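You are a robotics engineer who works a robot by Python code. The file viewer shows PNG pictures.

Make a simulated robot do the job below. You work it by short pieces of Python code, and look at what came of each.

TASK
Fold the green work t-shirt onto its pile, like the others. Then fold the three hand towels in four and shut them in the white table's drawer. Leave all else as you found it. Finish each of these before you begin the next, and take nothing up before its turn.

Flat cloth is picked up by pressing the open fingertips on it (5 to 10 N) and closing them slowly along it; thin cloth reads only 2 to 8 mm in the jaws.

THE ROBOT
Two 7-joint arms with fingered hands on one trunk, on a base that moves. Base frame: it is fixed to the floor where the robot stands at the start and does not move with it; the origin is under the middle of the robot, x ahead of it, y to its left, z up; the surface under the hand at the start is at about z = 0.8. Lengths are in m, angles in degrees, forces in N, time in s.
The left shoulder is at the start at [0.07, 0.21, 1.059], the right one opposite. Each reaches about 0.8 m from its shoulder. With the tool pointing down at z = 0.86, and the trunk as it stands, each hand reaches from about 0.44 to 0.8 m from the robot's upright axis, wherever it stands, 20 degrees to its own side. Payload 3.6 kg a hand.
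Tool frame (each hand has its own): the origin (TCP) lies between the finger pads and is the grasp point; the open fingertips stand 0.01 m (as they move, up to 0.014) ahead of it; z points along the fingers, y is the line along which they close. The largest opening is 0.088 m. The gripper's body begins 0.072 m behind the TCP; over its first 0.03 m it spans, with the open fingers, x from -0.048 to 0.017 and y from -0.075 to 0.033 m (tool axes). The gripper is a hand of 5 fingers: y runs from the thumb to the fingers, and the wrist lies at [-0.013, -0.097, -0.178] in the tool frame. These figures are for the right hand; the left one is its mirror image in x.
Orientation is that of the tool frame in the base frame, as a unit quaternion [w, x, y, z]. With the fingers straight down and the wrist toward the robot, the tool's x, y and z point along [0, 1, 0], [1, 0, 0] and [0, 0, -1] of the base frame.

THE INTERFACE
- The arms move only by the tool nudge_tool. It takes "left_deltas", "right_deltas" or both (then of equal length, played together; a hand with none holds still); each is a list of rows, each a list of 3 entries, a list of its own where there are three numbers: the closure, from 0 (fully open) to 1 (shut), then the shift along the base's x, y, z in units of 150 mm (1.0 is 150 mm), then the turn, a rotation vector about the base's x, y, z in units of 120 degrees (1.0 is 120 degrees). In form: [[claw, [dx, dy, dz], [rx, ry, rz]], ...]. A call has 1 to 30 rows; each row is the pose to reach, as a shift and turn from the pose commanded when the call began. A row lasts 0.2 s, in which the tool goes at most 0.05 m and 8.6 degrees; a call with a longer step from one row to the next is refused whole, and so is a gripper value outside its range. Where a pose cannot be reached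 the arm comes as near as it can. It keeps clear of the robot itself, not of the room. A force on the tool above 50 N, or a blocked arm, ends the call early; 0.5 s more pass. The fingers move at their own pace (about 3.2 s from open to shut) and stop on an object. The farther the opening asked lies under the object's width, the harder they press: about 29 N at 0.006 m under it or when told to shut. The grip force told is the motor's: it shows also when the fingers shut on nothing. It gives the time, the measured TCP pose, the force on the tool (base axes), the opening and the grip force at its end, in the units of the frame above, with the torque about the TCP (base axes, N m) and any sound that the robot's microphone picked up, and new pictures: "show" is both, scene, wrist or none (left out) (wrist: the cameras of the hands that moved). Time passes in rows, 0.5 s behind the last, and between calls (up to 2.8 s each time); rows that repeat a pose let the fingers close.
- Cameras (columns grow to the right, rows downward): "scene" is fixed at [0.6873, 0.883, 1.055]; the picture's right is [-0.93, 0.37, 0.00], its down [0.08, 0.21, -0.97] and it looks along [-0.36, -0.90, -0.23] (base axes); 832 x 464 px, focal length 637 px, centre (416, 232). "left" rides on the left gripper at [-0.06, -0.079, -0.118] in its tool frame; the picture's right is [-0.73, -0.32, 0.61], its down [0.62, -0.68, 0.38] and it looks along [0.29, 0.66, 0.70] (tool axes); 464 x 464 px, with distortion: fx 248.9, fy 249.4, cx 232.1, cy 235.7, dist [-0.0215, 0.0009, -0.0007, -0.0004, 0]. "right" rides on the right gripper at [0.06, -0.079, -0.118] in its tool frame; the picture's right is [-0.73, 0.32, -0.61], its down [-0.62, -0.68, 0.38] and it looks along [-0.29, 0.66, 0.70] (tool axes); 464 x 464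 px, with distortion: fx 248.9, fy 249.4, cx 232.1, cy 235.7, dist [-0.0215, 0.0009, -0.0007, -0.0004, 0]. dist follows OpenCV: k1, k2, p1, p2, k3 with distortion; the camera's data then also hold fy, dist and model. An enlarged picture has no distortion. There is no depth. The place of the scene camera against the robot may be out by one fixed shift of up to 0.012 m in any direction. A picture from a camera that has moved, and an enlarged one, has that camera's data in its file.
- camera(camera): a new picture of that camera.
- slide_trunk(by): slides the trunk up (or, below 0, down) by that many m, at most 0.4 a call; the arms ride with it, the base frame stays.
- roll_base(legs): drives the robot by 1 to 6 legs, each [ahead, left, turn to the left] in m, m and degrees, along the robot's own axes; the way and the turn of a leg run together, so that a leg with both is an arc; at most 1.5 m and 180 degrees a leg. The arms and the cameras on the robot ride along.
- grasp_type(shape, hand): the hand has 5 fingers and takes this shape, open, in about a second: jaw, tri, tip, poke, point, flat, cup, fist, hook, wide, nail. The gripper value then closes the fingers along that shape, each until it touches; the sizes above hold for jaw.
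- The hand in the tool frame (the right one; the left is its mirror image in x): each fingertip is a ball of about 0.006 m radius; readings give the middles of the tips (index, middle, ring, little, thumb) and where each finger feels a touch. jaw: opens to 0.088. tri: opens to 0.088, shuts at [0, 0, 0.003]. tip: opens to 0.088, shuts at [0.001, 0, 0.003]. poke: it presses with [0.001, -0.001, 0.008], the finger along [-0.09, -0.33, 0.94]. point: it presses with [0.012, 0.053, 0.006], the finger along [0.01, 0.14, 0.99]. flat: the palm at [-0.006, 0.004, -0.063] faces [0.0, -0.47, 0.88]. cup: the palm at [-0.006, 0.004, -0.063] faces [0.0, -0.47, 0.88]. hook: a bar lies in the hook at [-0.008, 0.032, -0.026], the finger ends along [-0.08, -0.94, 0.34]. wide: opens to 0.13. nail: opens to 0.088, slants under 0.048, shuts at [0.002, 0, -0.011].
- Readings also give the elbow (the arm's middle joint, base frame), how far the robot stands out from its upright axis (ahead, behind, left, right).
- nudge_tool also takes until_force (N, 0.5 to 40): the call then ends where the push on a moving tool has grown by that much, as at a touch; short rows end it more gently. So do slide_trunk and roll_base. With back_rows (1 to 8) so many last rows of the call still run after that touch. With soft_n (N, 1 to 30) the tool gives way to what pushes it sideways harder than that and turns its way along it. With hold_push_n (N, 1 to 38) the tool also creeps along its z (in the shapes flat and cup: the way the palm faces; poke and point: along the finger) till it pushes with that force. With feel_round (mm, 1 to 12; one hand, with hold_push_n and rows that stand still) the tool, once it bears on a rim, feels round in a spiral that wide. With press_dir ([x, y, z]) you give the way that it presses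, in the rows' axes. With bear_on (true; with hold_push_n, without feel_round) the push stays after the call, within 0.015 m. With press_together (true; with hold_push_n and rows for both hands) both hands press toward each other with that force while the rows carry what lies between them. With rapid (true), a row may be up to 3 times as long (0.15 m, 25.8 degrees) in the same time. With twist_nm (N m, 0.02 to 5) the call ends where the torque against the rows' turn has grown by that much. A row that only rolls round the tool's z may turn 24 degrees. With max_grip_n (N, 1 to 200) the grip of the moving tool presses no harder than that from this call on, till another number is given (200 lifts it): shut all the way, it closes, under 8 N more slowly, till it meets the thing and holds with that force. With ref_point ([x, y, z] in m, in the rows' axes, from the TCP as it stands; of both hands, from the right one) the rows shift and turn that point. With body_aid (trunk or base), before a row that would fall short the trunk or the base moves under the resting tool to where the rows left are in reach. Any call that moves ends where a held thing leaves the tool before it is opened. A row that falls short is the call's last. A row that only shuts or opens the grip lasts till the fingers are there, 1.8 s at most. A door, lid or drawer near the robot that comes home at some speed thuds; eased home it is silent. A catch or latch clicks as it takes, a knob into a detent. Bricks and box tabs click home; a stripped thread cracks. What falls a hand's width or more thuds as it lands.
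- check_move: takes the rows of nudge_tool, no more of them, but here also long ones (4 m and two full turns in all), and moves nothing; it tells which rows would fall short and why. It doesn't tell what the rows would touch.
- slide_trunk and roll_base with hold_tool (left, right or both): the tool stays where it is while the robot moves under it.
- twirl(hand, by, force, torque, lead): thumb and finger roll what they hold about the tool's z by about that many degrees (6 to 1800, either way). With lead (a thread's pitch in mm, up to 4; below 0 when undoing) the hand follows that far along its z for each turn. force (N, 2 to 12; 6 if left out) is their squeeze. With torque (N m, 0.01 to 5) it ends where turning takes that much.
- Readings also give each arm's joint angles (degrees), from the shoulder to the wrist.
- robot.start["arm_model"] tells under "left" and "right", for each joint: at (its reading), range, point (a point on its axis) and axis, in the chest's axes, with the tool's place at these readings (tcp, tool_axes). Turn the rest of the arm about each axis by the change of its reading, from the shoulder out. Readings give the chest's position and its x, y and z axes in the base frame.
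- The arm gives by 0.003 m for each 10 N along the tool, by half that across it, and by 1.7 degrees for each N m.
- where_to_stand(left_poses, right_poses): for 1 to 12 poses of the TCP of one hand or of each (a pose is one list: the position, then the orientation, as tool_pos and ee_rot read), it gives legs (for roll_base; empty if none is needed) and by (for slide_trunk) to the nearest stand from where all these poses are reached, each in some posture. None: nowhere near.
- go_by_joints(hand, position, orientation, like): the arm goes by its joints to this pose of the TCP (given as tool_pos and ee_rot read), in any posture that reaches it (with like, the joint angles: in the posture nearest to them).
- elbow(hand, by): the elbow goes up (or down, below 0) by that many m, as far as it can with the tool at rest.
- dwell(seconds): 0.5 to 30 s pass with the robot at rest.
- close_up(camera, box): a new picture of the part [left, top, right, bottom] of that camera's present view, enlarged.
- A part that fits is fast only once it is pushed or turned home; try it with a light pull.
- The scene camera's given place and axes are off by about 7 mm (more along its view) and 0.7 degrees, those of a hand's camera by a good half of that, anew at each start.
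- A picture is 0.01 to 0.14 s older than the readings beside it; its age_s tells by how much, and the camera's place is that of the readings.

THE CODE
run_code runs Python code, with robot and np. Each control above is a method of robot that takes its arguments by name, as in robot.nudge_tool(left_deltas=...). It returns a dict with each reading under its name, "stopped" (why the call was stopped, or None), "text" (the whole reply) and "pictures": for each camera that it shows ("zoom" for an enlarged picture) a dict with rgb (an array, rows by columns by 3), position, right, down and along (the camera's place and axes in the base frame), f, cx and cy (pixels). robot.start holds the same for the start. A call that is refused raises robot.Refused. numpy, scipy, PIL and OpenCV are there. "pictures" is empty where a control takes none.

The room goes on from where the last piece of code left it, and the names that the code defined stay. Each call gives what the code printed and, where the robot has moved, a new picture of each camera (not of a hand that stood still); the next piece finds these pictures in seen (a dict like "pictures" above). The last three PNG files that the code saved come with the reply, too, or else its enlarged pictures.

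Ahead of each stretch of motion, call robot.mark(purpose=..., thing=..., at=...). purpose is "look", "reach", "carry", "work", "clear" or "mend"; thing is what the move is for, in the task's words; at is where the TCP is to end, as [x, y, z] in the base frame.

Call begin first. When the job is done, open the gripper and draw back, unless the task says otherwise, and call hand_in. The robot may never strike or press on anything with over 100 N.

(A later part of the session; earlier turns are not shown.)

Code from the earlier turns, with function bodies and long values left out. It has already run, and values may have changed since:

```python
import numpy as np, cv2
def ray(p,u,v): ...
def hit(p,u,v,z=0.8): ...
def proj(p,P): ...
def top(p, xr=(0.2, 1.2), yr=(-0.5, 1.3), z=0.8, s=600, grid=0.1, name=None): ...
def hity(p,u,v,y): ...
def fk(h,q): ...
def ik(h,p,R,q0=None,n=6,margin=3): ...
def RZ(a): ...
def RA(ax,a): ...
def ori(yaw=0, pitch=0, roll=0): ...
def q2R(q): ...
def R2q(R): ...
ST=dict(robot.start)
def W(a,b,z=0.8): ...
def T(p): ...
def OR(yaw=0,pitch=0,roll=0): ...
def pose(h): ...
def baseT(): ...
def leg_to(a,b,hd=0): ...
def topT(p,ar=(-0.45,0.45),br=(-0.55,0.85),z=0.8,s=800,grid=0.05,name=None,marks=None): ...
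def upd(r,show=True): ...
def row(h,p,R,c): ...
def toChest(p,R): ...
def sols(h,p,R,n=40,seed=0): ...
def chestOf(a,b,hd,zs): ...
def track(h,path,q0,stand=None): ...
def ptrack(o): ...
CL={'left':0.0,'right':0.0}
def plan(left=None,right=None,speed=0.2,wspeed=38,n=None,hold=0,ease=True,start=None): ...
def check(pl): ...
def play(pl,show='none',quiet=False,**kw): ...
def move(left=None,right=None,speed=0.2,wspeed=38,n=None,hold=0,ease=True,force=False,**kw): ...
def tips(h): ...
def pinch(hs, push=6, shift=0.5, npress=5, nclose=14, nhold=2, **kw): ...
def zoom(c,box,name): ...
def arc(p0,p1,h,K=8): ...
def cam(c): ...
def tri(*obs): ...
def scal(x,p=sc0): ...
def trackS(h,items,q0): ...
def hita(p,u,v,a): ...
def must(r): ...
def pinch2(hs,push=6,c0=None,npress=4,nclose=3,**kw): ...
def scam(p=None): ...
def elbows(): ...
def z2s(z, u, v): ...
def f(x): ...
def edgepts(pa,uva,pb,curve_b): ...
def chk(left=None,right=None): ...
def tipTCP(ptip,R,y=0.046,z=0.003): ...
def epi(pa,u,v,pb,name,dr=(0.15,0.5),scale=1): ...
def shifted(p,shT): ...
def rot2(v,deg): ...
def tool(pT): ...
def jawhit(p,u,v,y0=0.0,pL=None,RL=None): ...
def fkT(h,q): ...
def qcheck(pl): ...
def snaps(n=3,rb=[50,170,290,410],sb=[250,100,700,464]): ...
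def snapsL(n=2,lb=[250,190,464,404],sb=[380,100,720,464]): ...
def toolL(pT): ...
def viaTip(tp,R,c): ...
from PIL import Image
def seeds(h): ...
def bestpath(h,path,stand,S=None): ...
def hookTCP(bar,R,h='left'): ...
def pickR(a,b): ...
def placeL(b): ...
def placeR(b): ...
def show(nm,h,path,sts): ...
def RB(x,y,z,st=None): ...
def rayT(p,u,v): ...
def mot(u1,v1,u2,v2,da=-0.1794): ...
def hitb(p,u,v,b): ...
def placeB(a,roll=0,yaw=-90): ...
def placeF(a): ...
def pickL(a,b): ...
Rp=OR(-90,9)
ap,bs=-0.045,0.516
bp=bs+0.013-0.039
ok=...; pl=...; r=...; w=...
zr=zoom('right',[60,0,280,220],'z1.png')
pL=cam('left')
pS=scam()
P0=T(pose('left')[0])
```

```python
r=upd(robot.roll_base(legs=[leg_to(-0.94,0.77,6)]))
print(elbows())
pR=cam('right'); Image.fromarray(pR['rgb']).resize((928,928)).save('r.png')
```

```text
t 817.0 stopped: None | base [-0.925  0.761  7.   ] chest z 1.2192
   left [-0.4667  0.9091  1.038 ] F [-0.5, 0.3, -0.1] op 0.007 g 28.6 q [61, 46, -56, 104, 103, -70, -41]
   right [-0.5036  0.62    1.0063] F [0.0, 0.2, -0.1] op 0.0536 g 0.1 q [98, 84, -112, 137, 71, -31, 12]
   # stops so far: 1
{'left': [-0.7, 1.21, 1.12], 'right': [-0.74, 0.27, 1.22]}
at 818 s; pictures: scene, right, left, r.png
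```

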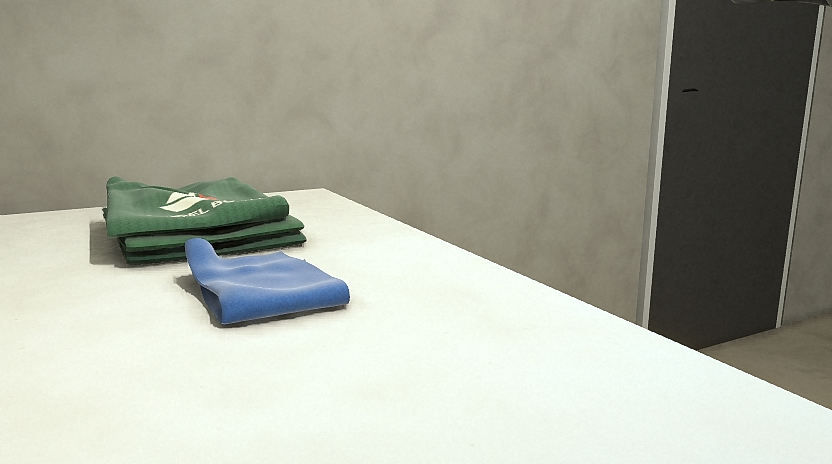

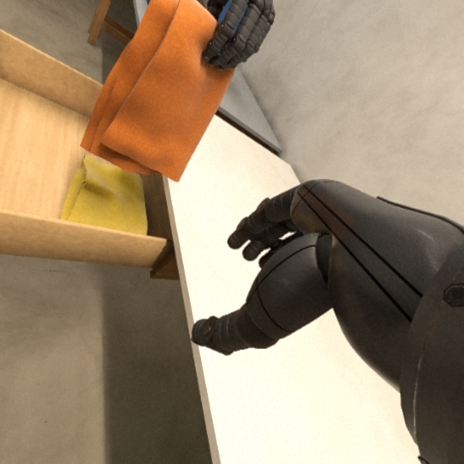

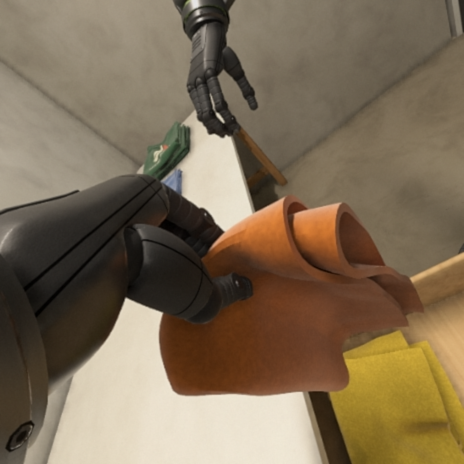

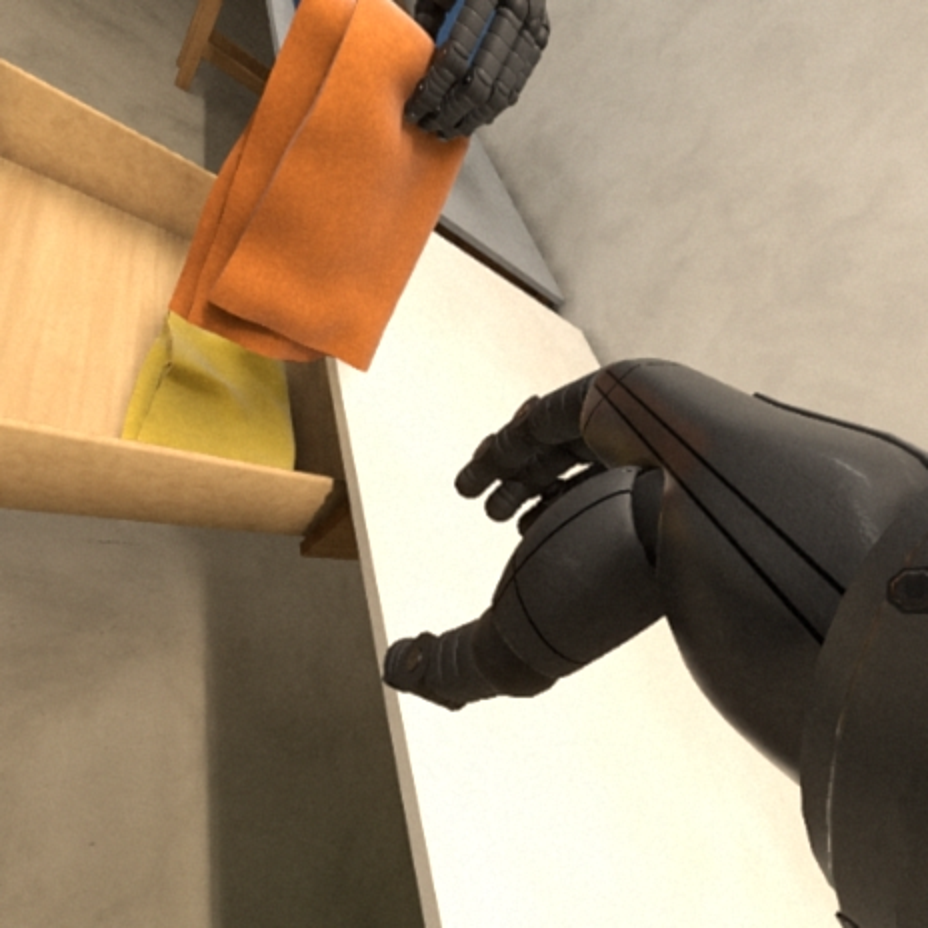

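```python
a0=-0.593
w=[(W(-0.55,0.895,0.99),OR(-88,14),1.0),(W(a0,0.885,0.92),OR(-90,18),1.0),(W(a0,0.888,0.868),OR(-90,20),1.0),(W(a0,0.925,0.845),OR(-90,20),1.0),(W(a0,0.978,0.795),OR(-90,20),1.0),(W(a0,1.032,0.737),OR(-90,17,-2),1.0),(W(a0,1.068,0.697),OR(-90,14,-3),1.0)]
for sp,ws in ((0.12,30),(0.10,25),(0.085,21)):
    pl=plan(left=w,speed=sp,wspeed=ws); ok,t=qcheck(pl); print(sp,len(pl['left']),ok,t)
    if ok: break
assert ok
r=play(pl)
pR=cam('right'); zoom('right',[0,60,180,240],'z1.png')
zl=zoom('left',[100,80,420,400],'z2.png')
```

```text
0.12 24 True 
t 827.0 stopped: None | base [-0.925  0.761  7.   ] chest z 1.2187
   left [-0.5931  1.0676  0.6968] F [-0.3, 0.1, 0.5] op 0.0058 g 28.8 q [24, 48, -56, 65, 118, -67, -113]
   right [-0.5031  0.6202  1.006 ] F [-0.4, 0.2, 0.0] op 0.0536 g 0.0 q [98, 84, -112, 137, 71, -31, 11]
   # left joints allow a turn about the tool's z of: [90.0, -60.0]
   # stops so far: 1
at 827 s; pictures: scene, left, z1.png, z2.png
```

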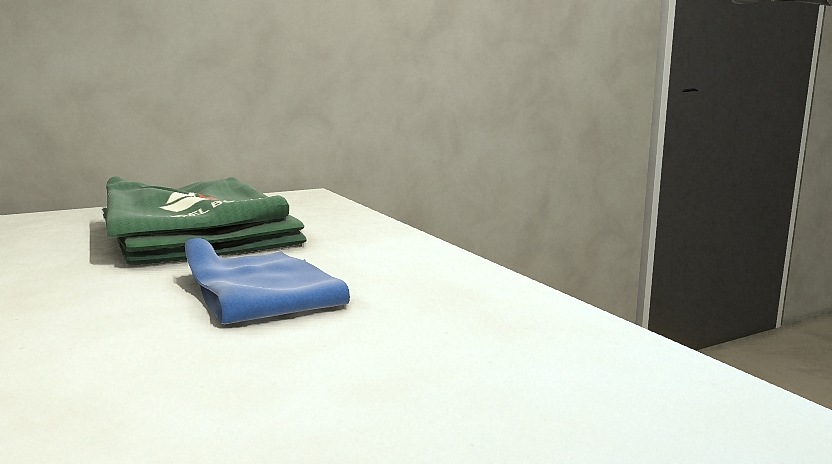

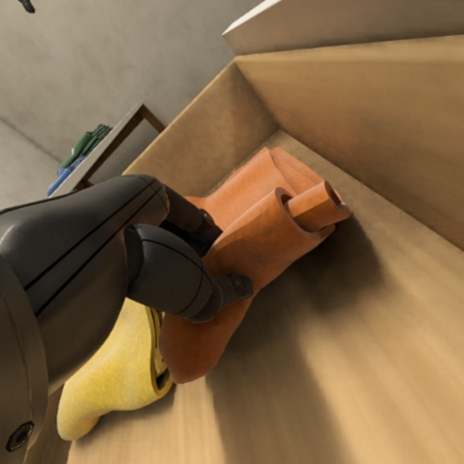

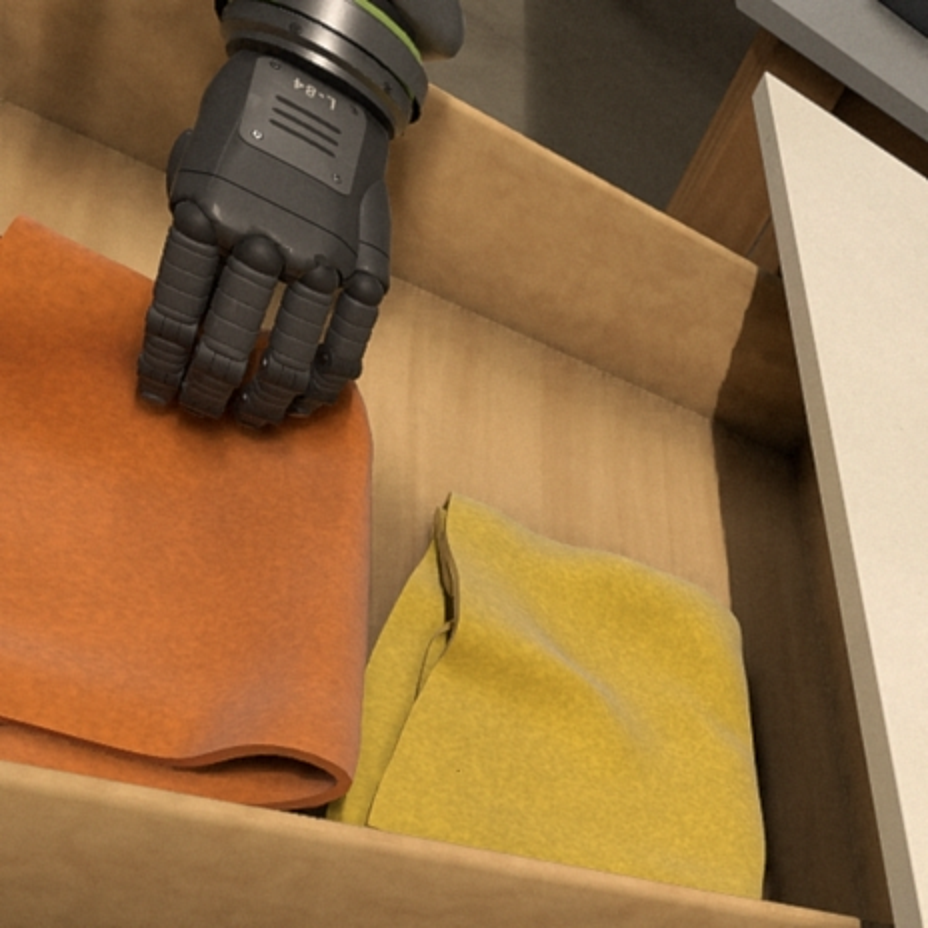

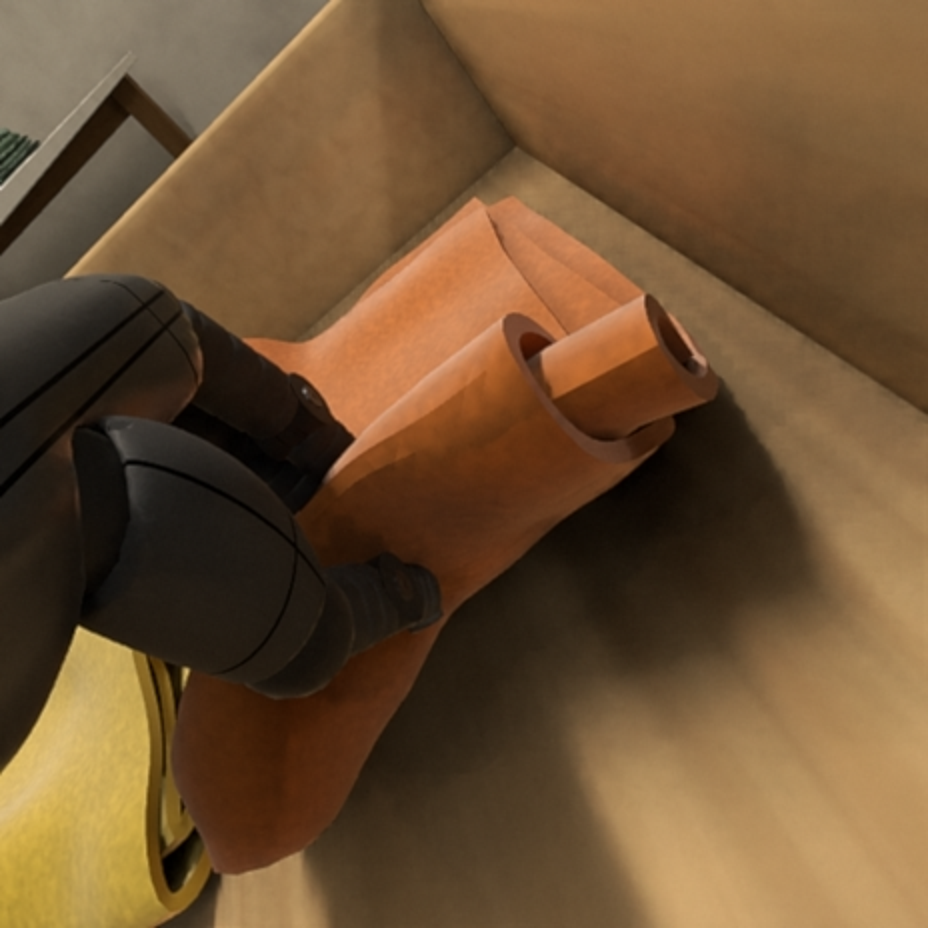

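```python
for nm,u,v,z in (('l4 corner',476,198,0.675),('l2 corner',513,196,0.665),('l3 edge',385,275,0.668),('floor corner',516,146,0.657)):
    print(nm,T(hit(zl,u/2,v/2,z)).round(3))
zr=zoom('right',[0,60,180,240],'z1.png')
for nm,u,v,z in (('top end mid',100,748,0.678),('loop',345,785,0.69),('l3 end',150,795,0.67),('far side',372,450,0.69)):
    print(nm,T(hit(zr,u/2,v/2,z)).round(3))
```

```text
l4 corner [-0.664  0.889  0.675]
l2 corner [-0.676  0.889  0.665]
l3 edge [-0.614  0.87   0.668]
floor corner [-0.697  0.83   0.657]
top end mid [-0.588  0.896  0.678]
loop [-0.523  0.891  0.69 ]
l3 end [-0.573  0.887  0.67 ]
far side [-0.522  1.069  0.69 ]
at 827 s; pictures: z1.png
```

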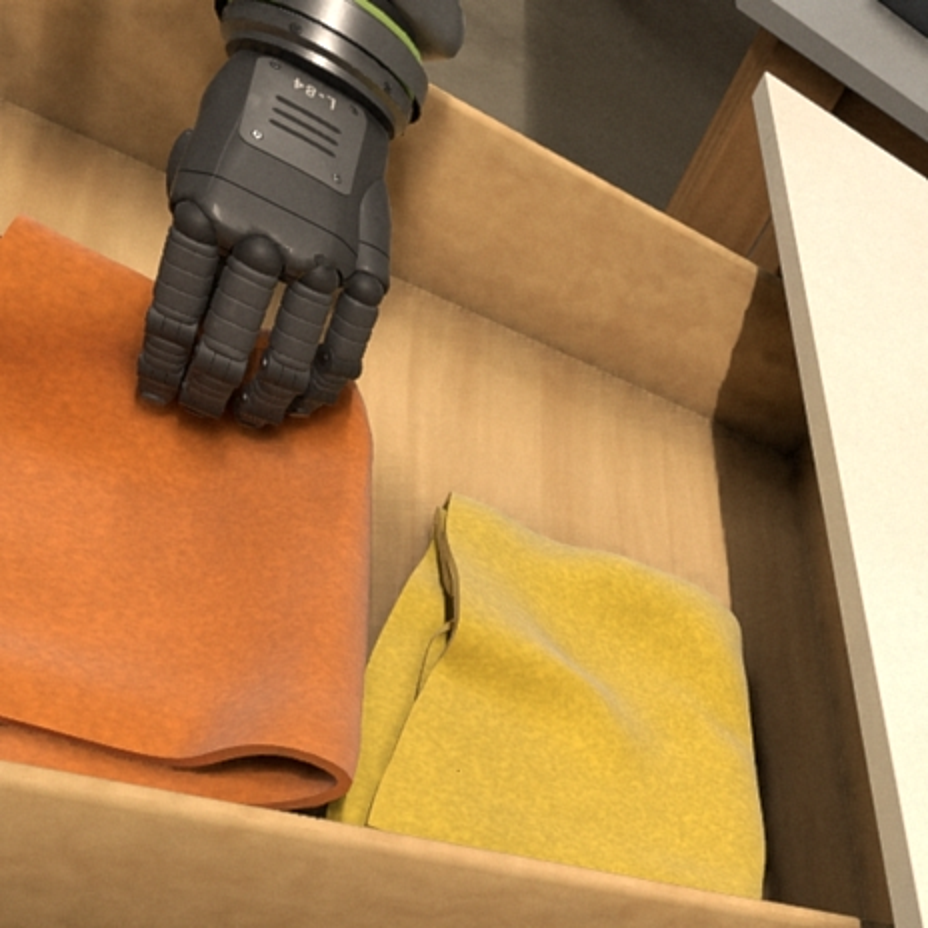

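```python
robot.mark(purpose='clear',thing='folded orange hand towel in the drawer',at=[float(x) for x in W(-0.55,1.0,0.88)])
w1=[(W(a0,1.071,0.683),OR(-90,12,-2),1.0),(W(a0,1.076,0.6775),OR(-90,4,0),0.16)]
pl1=plan(left=w1,speed=0.05,ease=False)
w2=[(W(a0,1.074,0.674),OR(-90,3,0),0.16),(W(a0,1.05,0.674),OR(-90,3,0),0.16)]
CLs=CL['left']; CL['left']=0.16
pl2=plan(left=w2,speed=0.04,start={'left':w1[-1][:2]})
w3=[(W(a0,1.053,0.70),OR(-90,4,0),0.1),(W(a0+0.005,1.04,0.79),OR(-90,6,0),0.12),(W(-0.55,0.98,0.89),OR(-85,6,0),0.2)]
pl3=plan(left=w3,speed=0.15,start={'left':w2[-1][:2]}); CL['left']=CLs
pl={'left':pl1['left']+pl2['left']+pl3['left']}
ok,t=qcheck(pl); print([len(x['left']) for x in (pl1,pl2,pl3)],ok,t); assert ok
r=play(pl)
pL=cam('left'); topT(pL,ar=(-0.72,-0.28),br=(0.8,1.28),z=0.672,s=1800,name='t1.png'); zoom('right',[0,60,180,240],'z1.png')
```

```text
[12, 5, 10] True 
t 833.1 stopped: None | base [-0.925  0.761  7.   ] chest z 1.219
   left [-0.5496  0.98    0.8898] F [-0.7, 0.2, 0.3] op 0.0702 g 0.1 q [39, 60, -57, 110, 100, -59, -60]
   right [-0.503   0.6201  1.006 ] F [-0.3, 0.1, -0.2] op 0.0536 g 0.0 q [98, 84, -112, 137, 71, -31, 12]
   # left joints allow a turn about the tool's z of: [150.0, -100.0]
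   # stops so far: 1
at 833 s; pictures: scene, left, t1.png, z1.png
```

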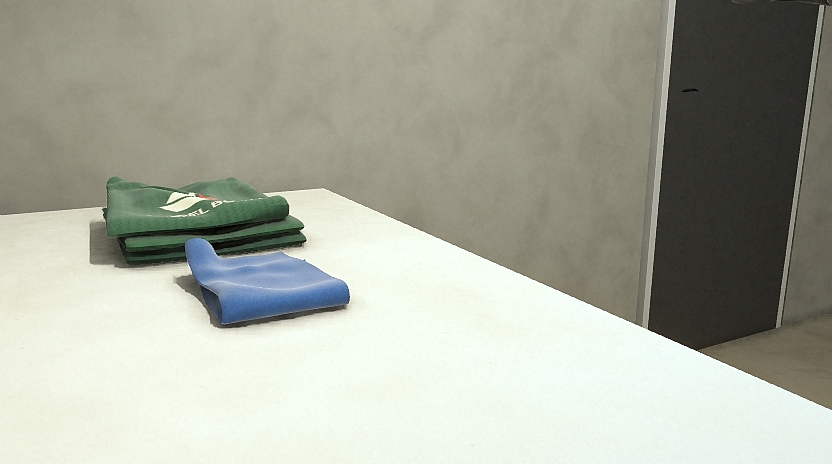

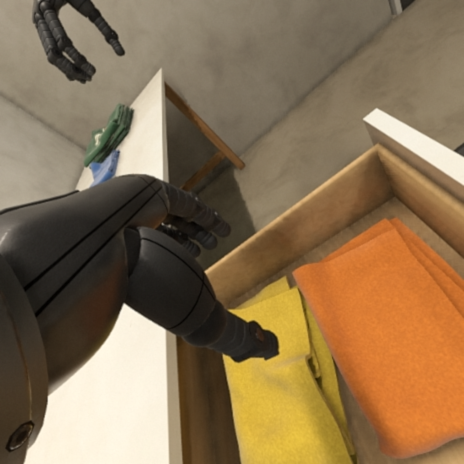

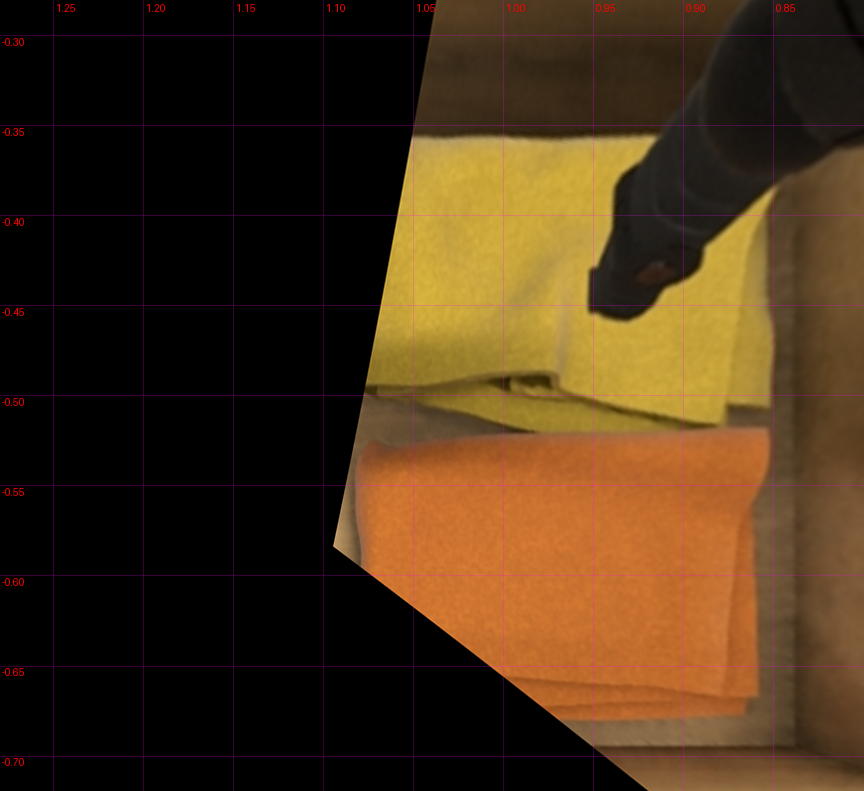

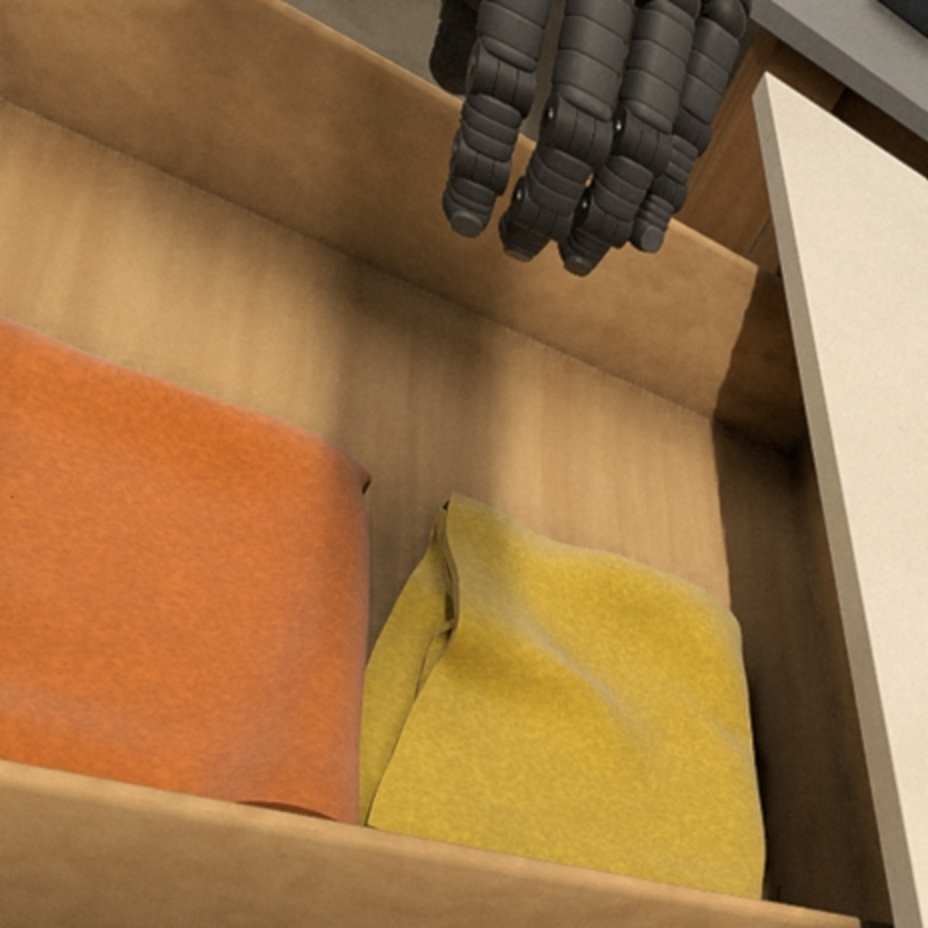

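```python
robot.mark(purpose='reach',thing='folded blue hand towel',at=[float(x) for x in W(-0.045,0.194,0.82)])
r=upd(robot.roll_base(legs=[leg_to(-0.545,0.17,0)]))
print(elbows())
pL=cam('left'); pR=cam('right')
topT(pR,ar=(-0.2,0.15),br=(-0.1,0.35),z=0.818,s=2000,name='t2.png'); zoom('scene',[160,210,380,340],'z1.png')
```

```text
t 837.1 stopped: None | base [-0.559  0.171 -0.6  ] chest z 1.219
   left [-0.1545  0.3411  0.8901] F [-0.3, -0.1, -0.3] op 0.0702 g 0.2 q [39, 61, -57, 110, 100, -59, -60]
   right [-0.1549 -0.0224  1.0066] F [-0.2, -0.1, -0.3] op 0.0536 g 0.0 q [98, 84, -112, 137, 71, -31, 12]
   # stops so far: 1
{'left': [-0.36, 0.64, 1.09], 'right': [-0.43, -0.34, 1.22]}
at 837 s; pictures: scene, right, left, t2.png, z1.png
```

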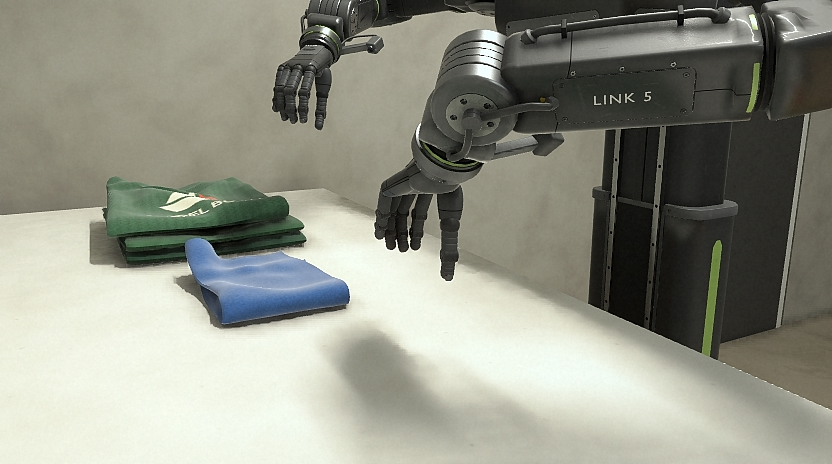

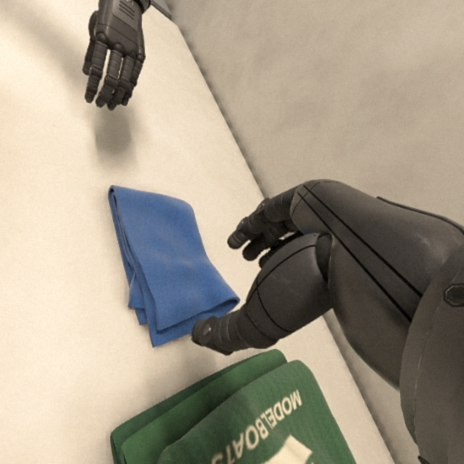

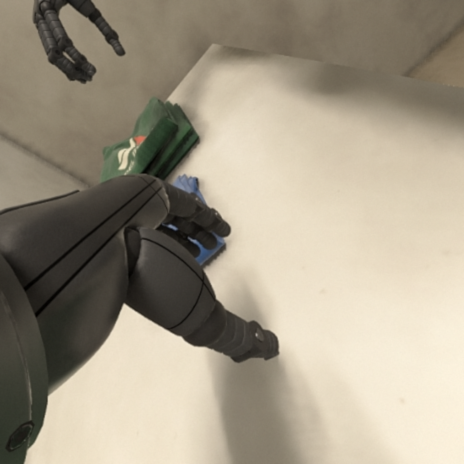

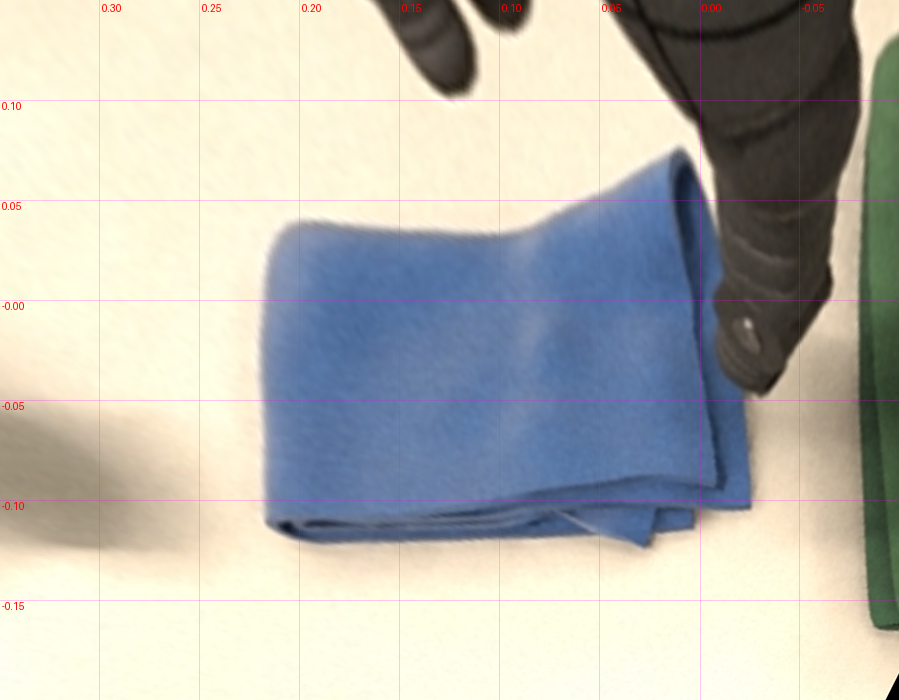

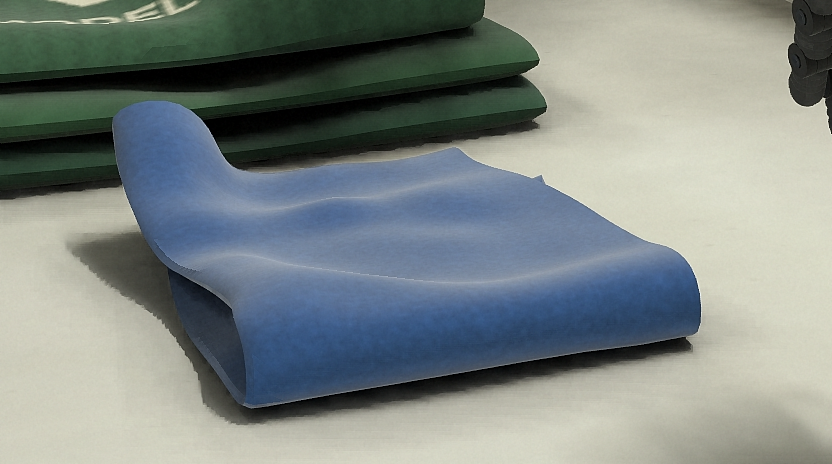

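```python
Rp=OR(-90,9); ap,bs=-0.044,0.221
bp=bs+0.013-0.039
w=[(W(-0.10,0.28,0.895),OR(-89,8),0.2),(W(ap-0.008,bp+0.022,0.885),Rp,0.2),(W(ap,bp+0.005,0.85),Rp,0.2),(W(ap,bp+0.001,0.8195),Rp,0.2)]
for sp,ws in ((0.15,32),(0.12,25),(0.1,21)):
    pl=plan(left=w,speed=sp,wspeed=ws); ok,t=qcheck(pl); print(sp,len(pl['left']),ok,t)
    if ok: break
assert ok
r=play(pl); assert not r['stopped']
assert abs(ST['left_wrist_force'][2])<6
r=pinch(['left'],push=7,shift=0.42,npress=4,nclose=13,nhold=3)
zl=zoom('left',[130,130,400,400],'z2.png'); zr=zoom('right',[80,130,260,310],'z1.png')
if not r['stopped'] and ST['left_opening']>0.005:
    P=T(pose('left')[0])
    w=[(W(P[0],P[1]-0.01,0.87),OR(-90,8),1.0),(W(P[0]-0.005,P[1]-0.02,0.95),OR(-90,8),1.0),(W(P[0]-0.03,P[1]+0.10,1.055),OR(-82,12),1.0)]
    robot.mark(purpose='carry',thing='folded blue hand towel, into the drawer',at=[float(x) for x in W(-0.61,1.165,0.68)])
    for sp,ws in ((0.12,30),(0.1,21)):
        pl=plan(left=w,speed=sp,wspeed=ws); ok,t=qcheck(pl); print(sp,len(pl['left']),ok,t)
        if ok: break
    assert ok
    r=play(pl)
pR=cam('right'); zr=zoom('right',[50,0,270,220],'z3.png')
```

```text
0.15 9 True 
t 839.4 stopped: None | base [-0.559  0.171 -0.6  ] chest z 1.2189
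   left [-0.0433  0.1946  0.8194] F [-0.4, 0.3, 1.6] op 0.0702 g 0.0 q [47, 25, -63, 73, 93, -57, -64]
   right [-0.1542 -0.0241  1.0059] F [-0.6, -0.4, -0.6] op 0.0536 g 0.1 q [98, 84, -112, 137, 71, -31, 12]
   # left joints allow a turn about the tool's z of: [50.0, -100.0]
   # stops so far: 1
t 844.0 stopped: None | base [-0.559  0.171 -0.6  ] chest z 1.2189
   left [-0.0444  0.1658  0.8203] F [-1.1, 0.3, 7.3] op 0.0122 g 29.0 q [48, 22, -64, 71, 91, -56, -62]
   right [-0.1546 -0.0242  1.0061] F [-0.4, -0.5, -0.5] op 0.0536 g 0.1 q [98, 84, -112, 137, 71, -31, 11]
   # left joints allow a turn about the tool's z of: [40.0, -100.0]
   # stops so far: 1
0.12 15 True 
t 847.5 stopped: None | base [-0.559  0.171 -0.6  ] chest z 1.2196
   left [-0.0736  0.266   1.0527] F [-0.7, -0.2, -0.2] op 0.0099 g 29.2 q [58, 47, -50, 106, 99, -68, -33]
   right [-0.1539 -0.0235  1.0059] F [-0.3, -0.4, -0.2] op 0.0536 g 0.0 q [98, 84, -112, 137, 71, -31, 12]
   # left joints allow a turn about the tool's z of: [70.0, -200.0]
   # stops so far: 1
at 849 s; pictures: scene, left, z2.png, z1.png, z3.png
```

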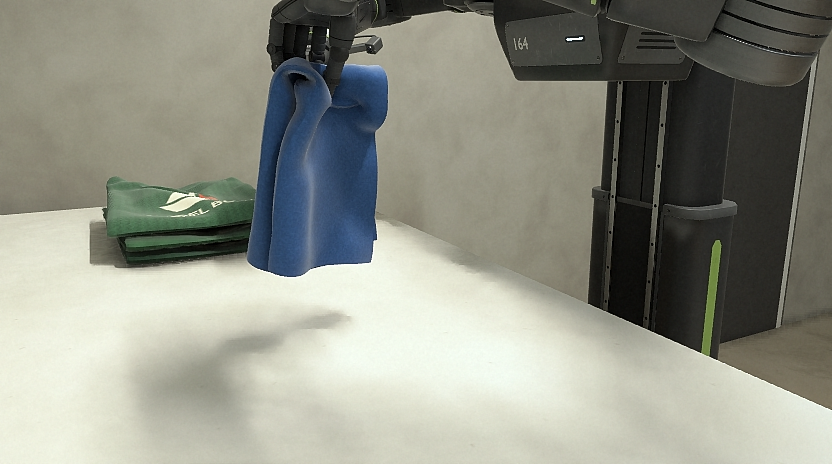

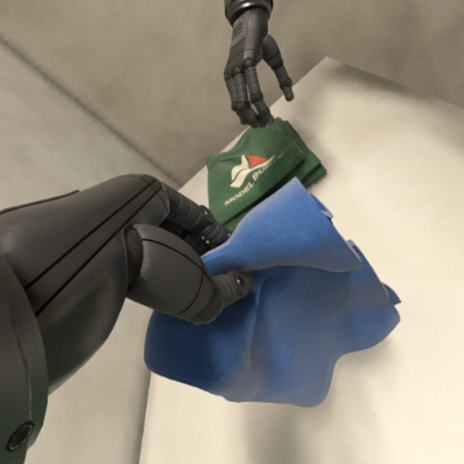

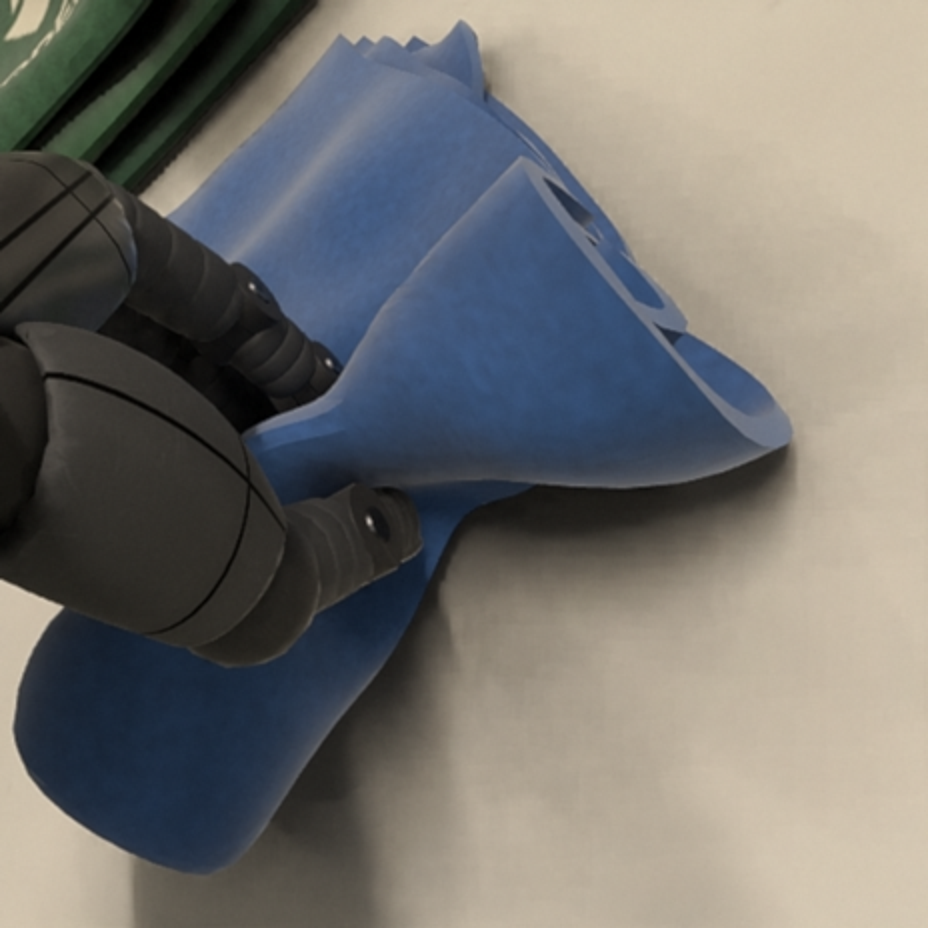

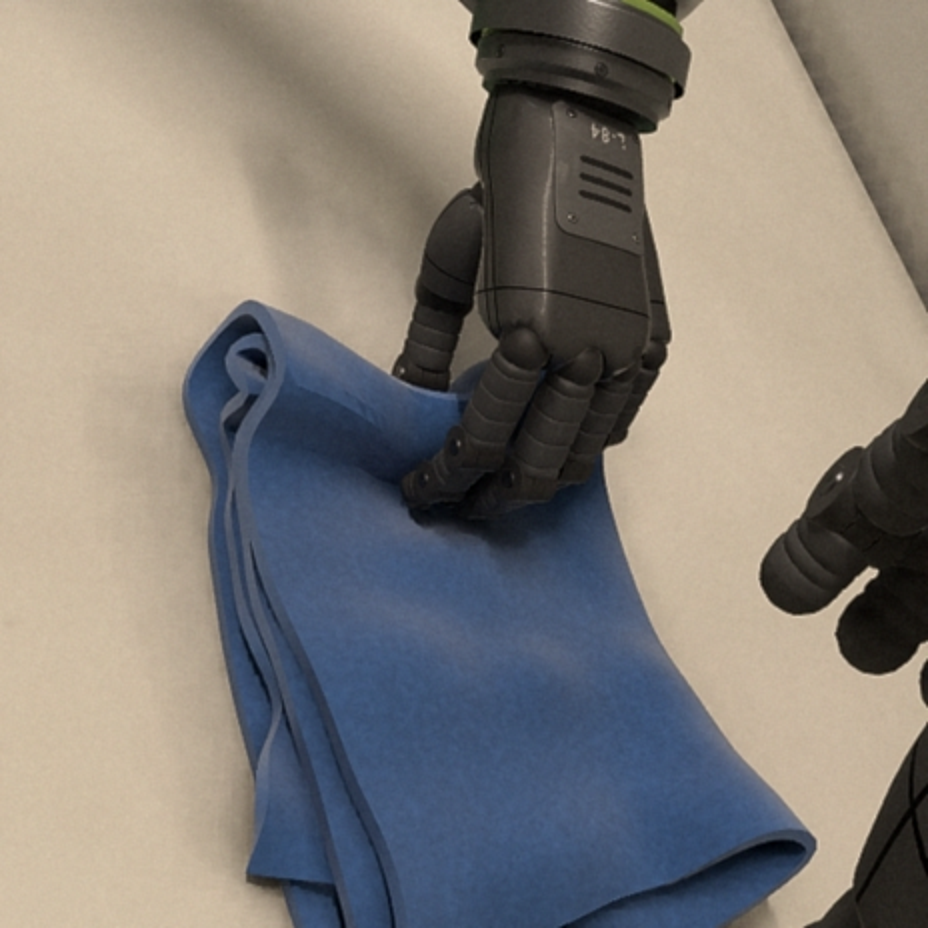

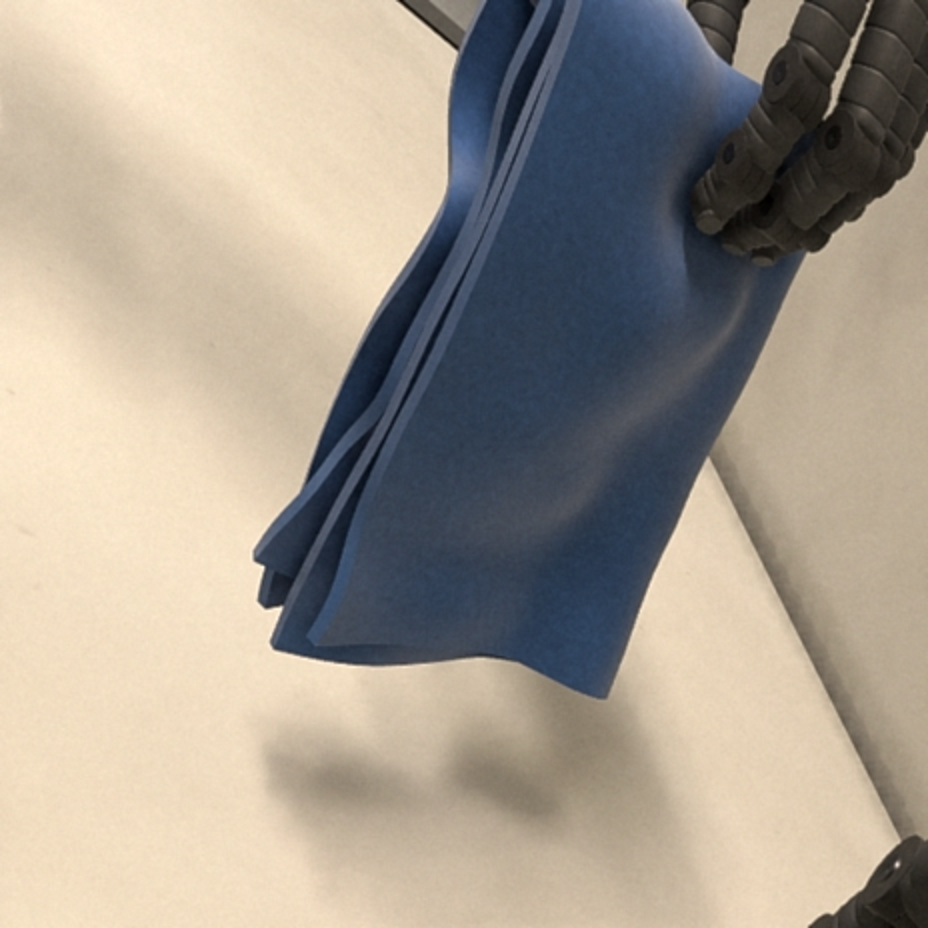

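```python
pL=cam('left'); pS=scam(); P0=T(pose('left')[0]); c_,s_=np.cos(np.radians(-82)),np.sin(np.radians(-82))
for nm,obs in (('l2 near',((pL,401,302),(zr,253/2,555/2))),('l1 near',((pL,399,320),(pS,372,261))),('bottom far loop',((pL,315,404),(pS,292,275))),('top far loop',((zr,605/2,697/2),(pS,252,265))),('spine near',((pL,361,266),(pS,380,125)))):
    x,e=tri(*obs); d=x-P0; print(nm,x,e,'along fingers %.3f, left %.3f, z %.3f'%(d[0]*c_+d[1]*s_,-d[0]*s_+d[1]*c_,d[2]))
def placeA(b): return [(W(-0.52,1.05,1.05),OR(-40,14)),(W(-0.47,b,0.98),OR(0,14)),(W(-0.425,b,0.86),OR(0,18)),(W(-0.52,b,0.78),OR(0,12)),(W(-0.605,b,0.68),OR(0,0))]
SL=[[58,47,-50,106,99,-68,-33],[86,58,-84,101,76,-48,18]]
push=[(W(a,1.04,0.745),OR(0,45)) for a in (-0.76,-0.65,-0.55,-0.45,-0.37)]
for st in [(-0.85,0.68,32,1.22),(-0.80,0.66,40,1.22),(-0.88,0.72,30,1.22),(-0.78,0.62,45,1.22),(-0.85,0.70,45,1.22)]:
    show('placeA','left',placeA(1.165),[st]); show('   push','left',push,[st])
```

```text
l2 near [-0.1407  0.2433  0.8895] [0.5, 0.7] along fingers 0.013, left -0.070, z -0.163
l1 near [-0.13    0.2481  0.8645] [0.2, 0.2] along fingers 0.010, left -0.058, z -0.188
bottom far loop [-0.0234  0.2973  0.8776] [0.1, 0.1] along fingers -0.024, left 0.054, z -0.175
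top far loop [0.0068 0.2456 0.8805] [4.2, 3.5] along fingers 0.031, left 0.077, z -0.172
spine near [-0.1351  0.2713  1.0174] [3.1, 1.5] along fingers -0.014, left -0.060, z -0.035
placeA (-0.85, 0.68, 32, 1.22) 31.3 [ 72  63 -72 112 108 -49 -33] [ 33  52 -76  77  63 -15  -3]
   push (-0.85, 0.68, 32, 1.22) 25.4 [-16  64 -61  94  55  56 -17] [ 32  19 -67  53  53  24  -7]
placeA (-0.8, 0.66, 40, 1.22) 28.3 [ 72  59 -72 110 112 -53 -39] [ 33  49 -74  74  81 -19 -28]
   push (-0.8, 0.66, 40, 1.22) 24.9 [ -8  66 -67  90  46  56  -7] [ 33  19 -71  54  43  24   2]
placeA (-0.88, 0.72, 30, 1.22) 29.4 [ 75  59 -75 114 101 -46 -23] [ 30  50 -74  82  42 -19  18]
   push (-0.88, 0.72, 30, 1.22) 28.0 [-17  60 -62  98  60  53 -26] [ 32  15 -67  51  62  24 -17]
placeA (-0.78, 0.62, 45, 1.22) 23.5 [ 75  55 -74 101 119 -58 -49] [ 32  41 -62  62  92 -29 -51]
   push (-0.78, 0.62, 45, 1.22) 24.6 [  2  66 -72  83  39  56   4] [ 37  16 -75  45  31  29  18]
placeA (-0.85, 0.7, 45, 1.22) 29.7 [ 76  41 -76 103 106 -51 -32] [ 38  36 -77  70  65 -23 -14]
   push (-0.85, 0.7, 45, 1.22) 23.0 [ 10  61 -85  95  55  48 -18] [ 41   0 -84  33  49  29   4]
at 850 s; pictures: none, as the robot has not moved
```

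```python
r=upd(robot.roll_base(legs=[leg_to(-0.82,0.66,41)]))
print(elbows())
pR=cam('right'); Image.fromarray(pR['rgb']).resize((928,928)).save('r.png')
```

```text
t 853.8 stopped: None | base [-0.823  0.665 41.6  ] chest z 1.2196
   left [-0.5259  1.0598  1.0527] F [-0.5, -0.3, 0.0] op 0.0087 g 28.8 q [58, 47, -50, 106, 99, -68, -33]
   right [-0.3919  0.7905  1.006 ] F [-0.2, 0.1, -0.8] op 0.0536 g 0.0 q [98, 84, -112, 137, 71, -31, 12]
   # stops so far: 1
{'left': [-0.9, 1.16, 1.12], 'right': [-0.39, 0.37, 1.22]}
at 855 s; pictures: scene, right, left, r.png
```

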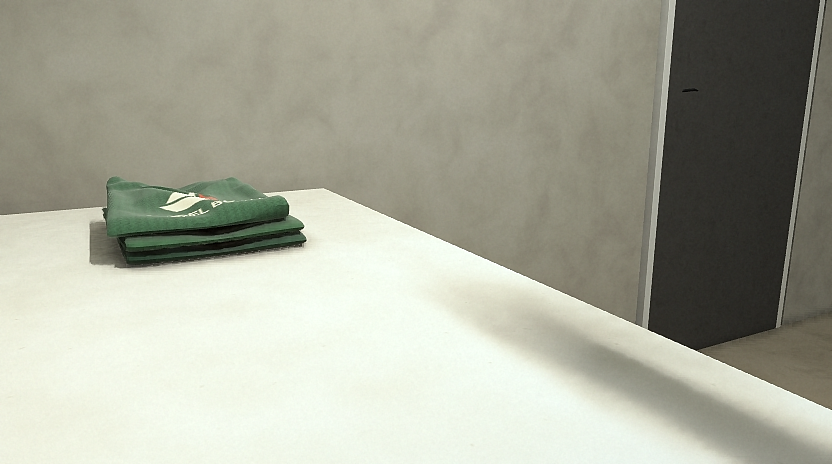

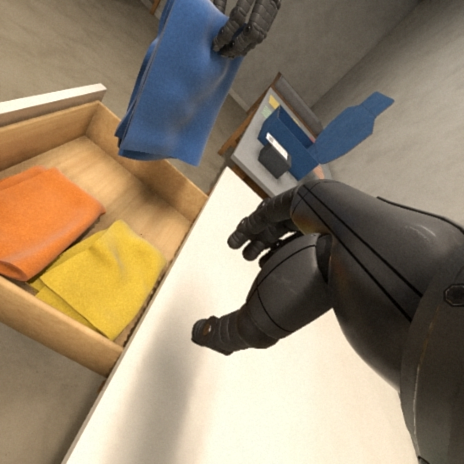

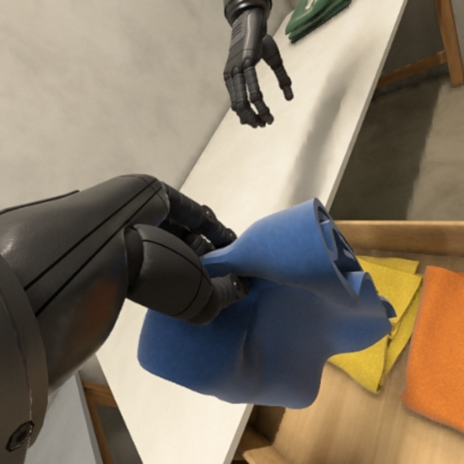

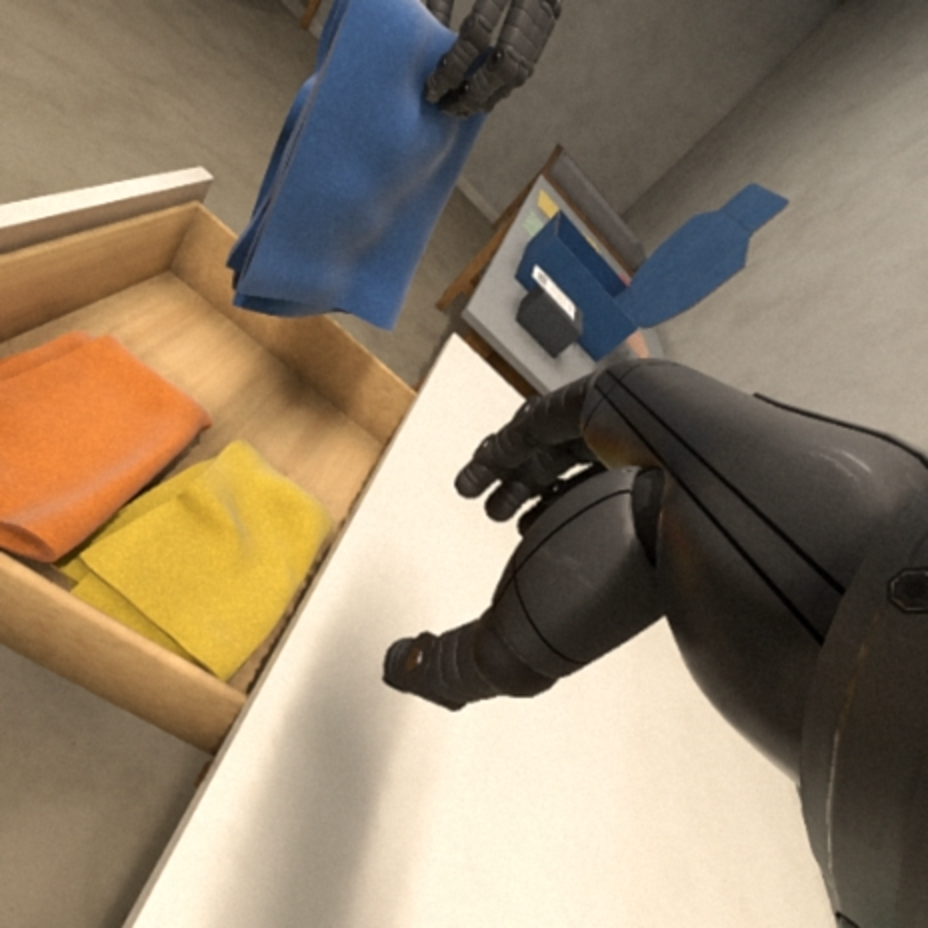

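```python
print('floor corner',T(hit(pR,170/2,268/2,0.657)).round(3),'panel corner',T(hit(pR,212/2,178/2,0.775)).round(3),'table corner',T(hit(pR,455/2,333/2,0.8)).round(3),'spines',T(hit(pR,212/2,425/2,0.675)).round(3),T(hit(pR,243/2,441/2,0.68)).round(3))
b0=1.161
w=[(W(-0.48,1.13,1.02),OR(-18,13),1.0),(W(-0.45,b0,0.95),OR(0,14),1.0),(W(-0.43,b0,0.885),OR(0,16),1.0),(W(-0.425,b0,0.85),OR(0,17),1.0),(W(-0.458,b0,0.826),OR(0,17),1.0),(W(-0.515,b0,0.778),OR(0,14),1.0),(W(-0.568,b0,0.728),OR(0,5),1.0),(W(-0.603,b0,0.695),OR(0,-3),1.0)]
for sp,ws in ((0.12,30),(0.10,25),(0.085,21)):
    pl=plan(left=w,speed=sp,wspeed=ws); ok,t=qcheck(pl); print(sp,len(pl['left']),ok,t)
    if ok: break
assert ok
r=play(pl)
pR=cam('right'); zr=zoom('right',[30,60,230,260],'z1.png')
zl=zoom('left',[100,80,420,400],'z2.png')
```

```text
floor corner [-0.691  1.255  0.657] panel corner [-0.704  1.285  0.775] table corner [-0.367  1.385  0.8  ] spines [-0.518  1.073  0.675] [-0.485  1.077  0.68 ]
0.12 25 True 
t 864.1 stopped: None | base [-0.823  0.665 41.6  ] chest z 1.2195
   left [-0.6028  1.1606  0.6955] F [0.4, 1.0, 0.7] op 0.0058 g 29.5 q [31, 44, -63, 77, 65, -31, -19]
   right [-0.3917  0.7901  1.0059] F [0.1, -0.3, -0.5] op 0.0536 g 0.0 q [98, 84, -112, 137, 71, -31, 12]
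   # left joints allow a turn about the tool's z of: [70.0, -110.0]
   # stops so far: 1
at 864 s; pictures: scene, left, z1.png, z2.png
```

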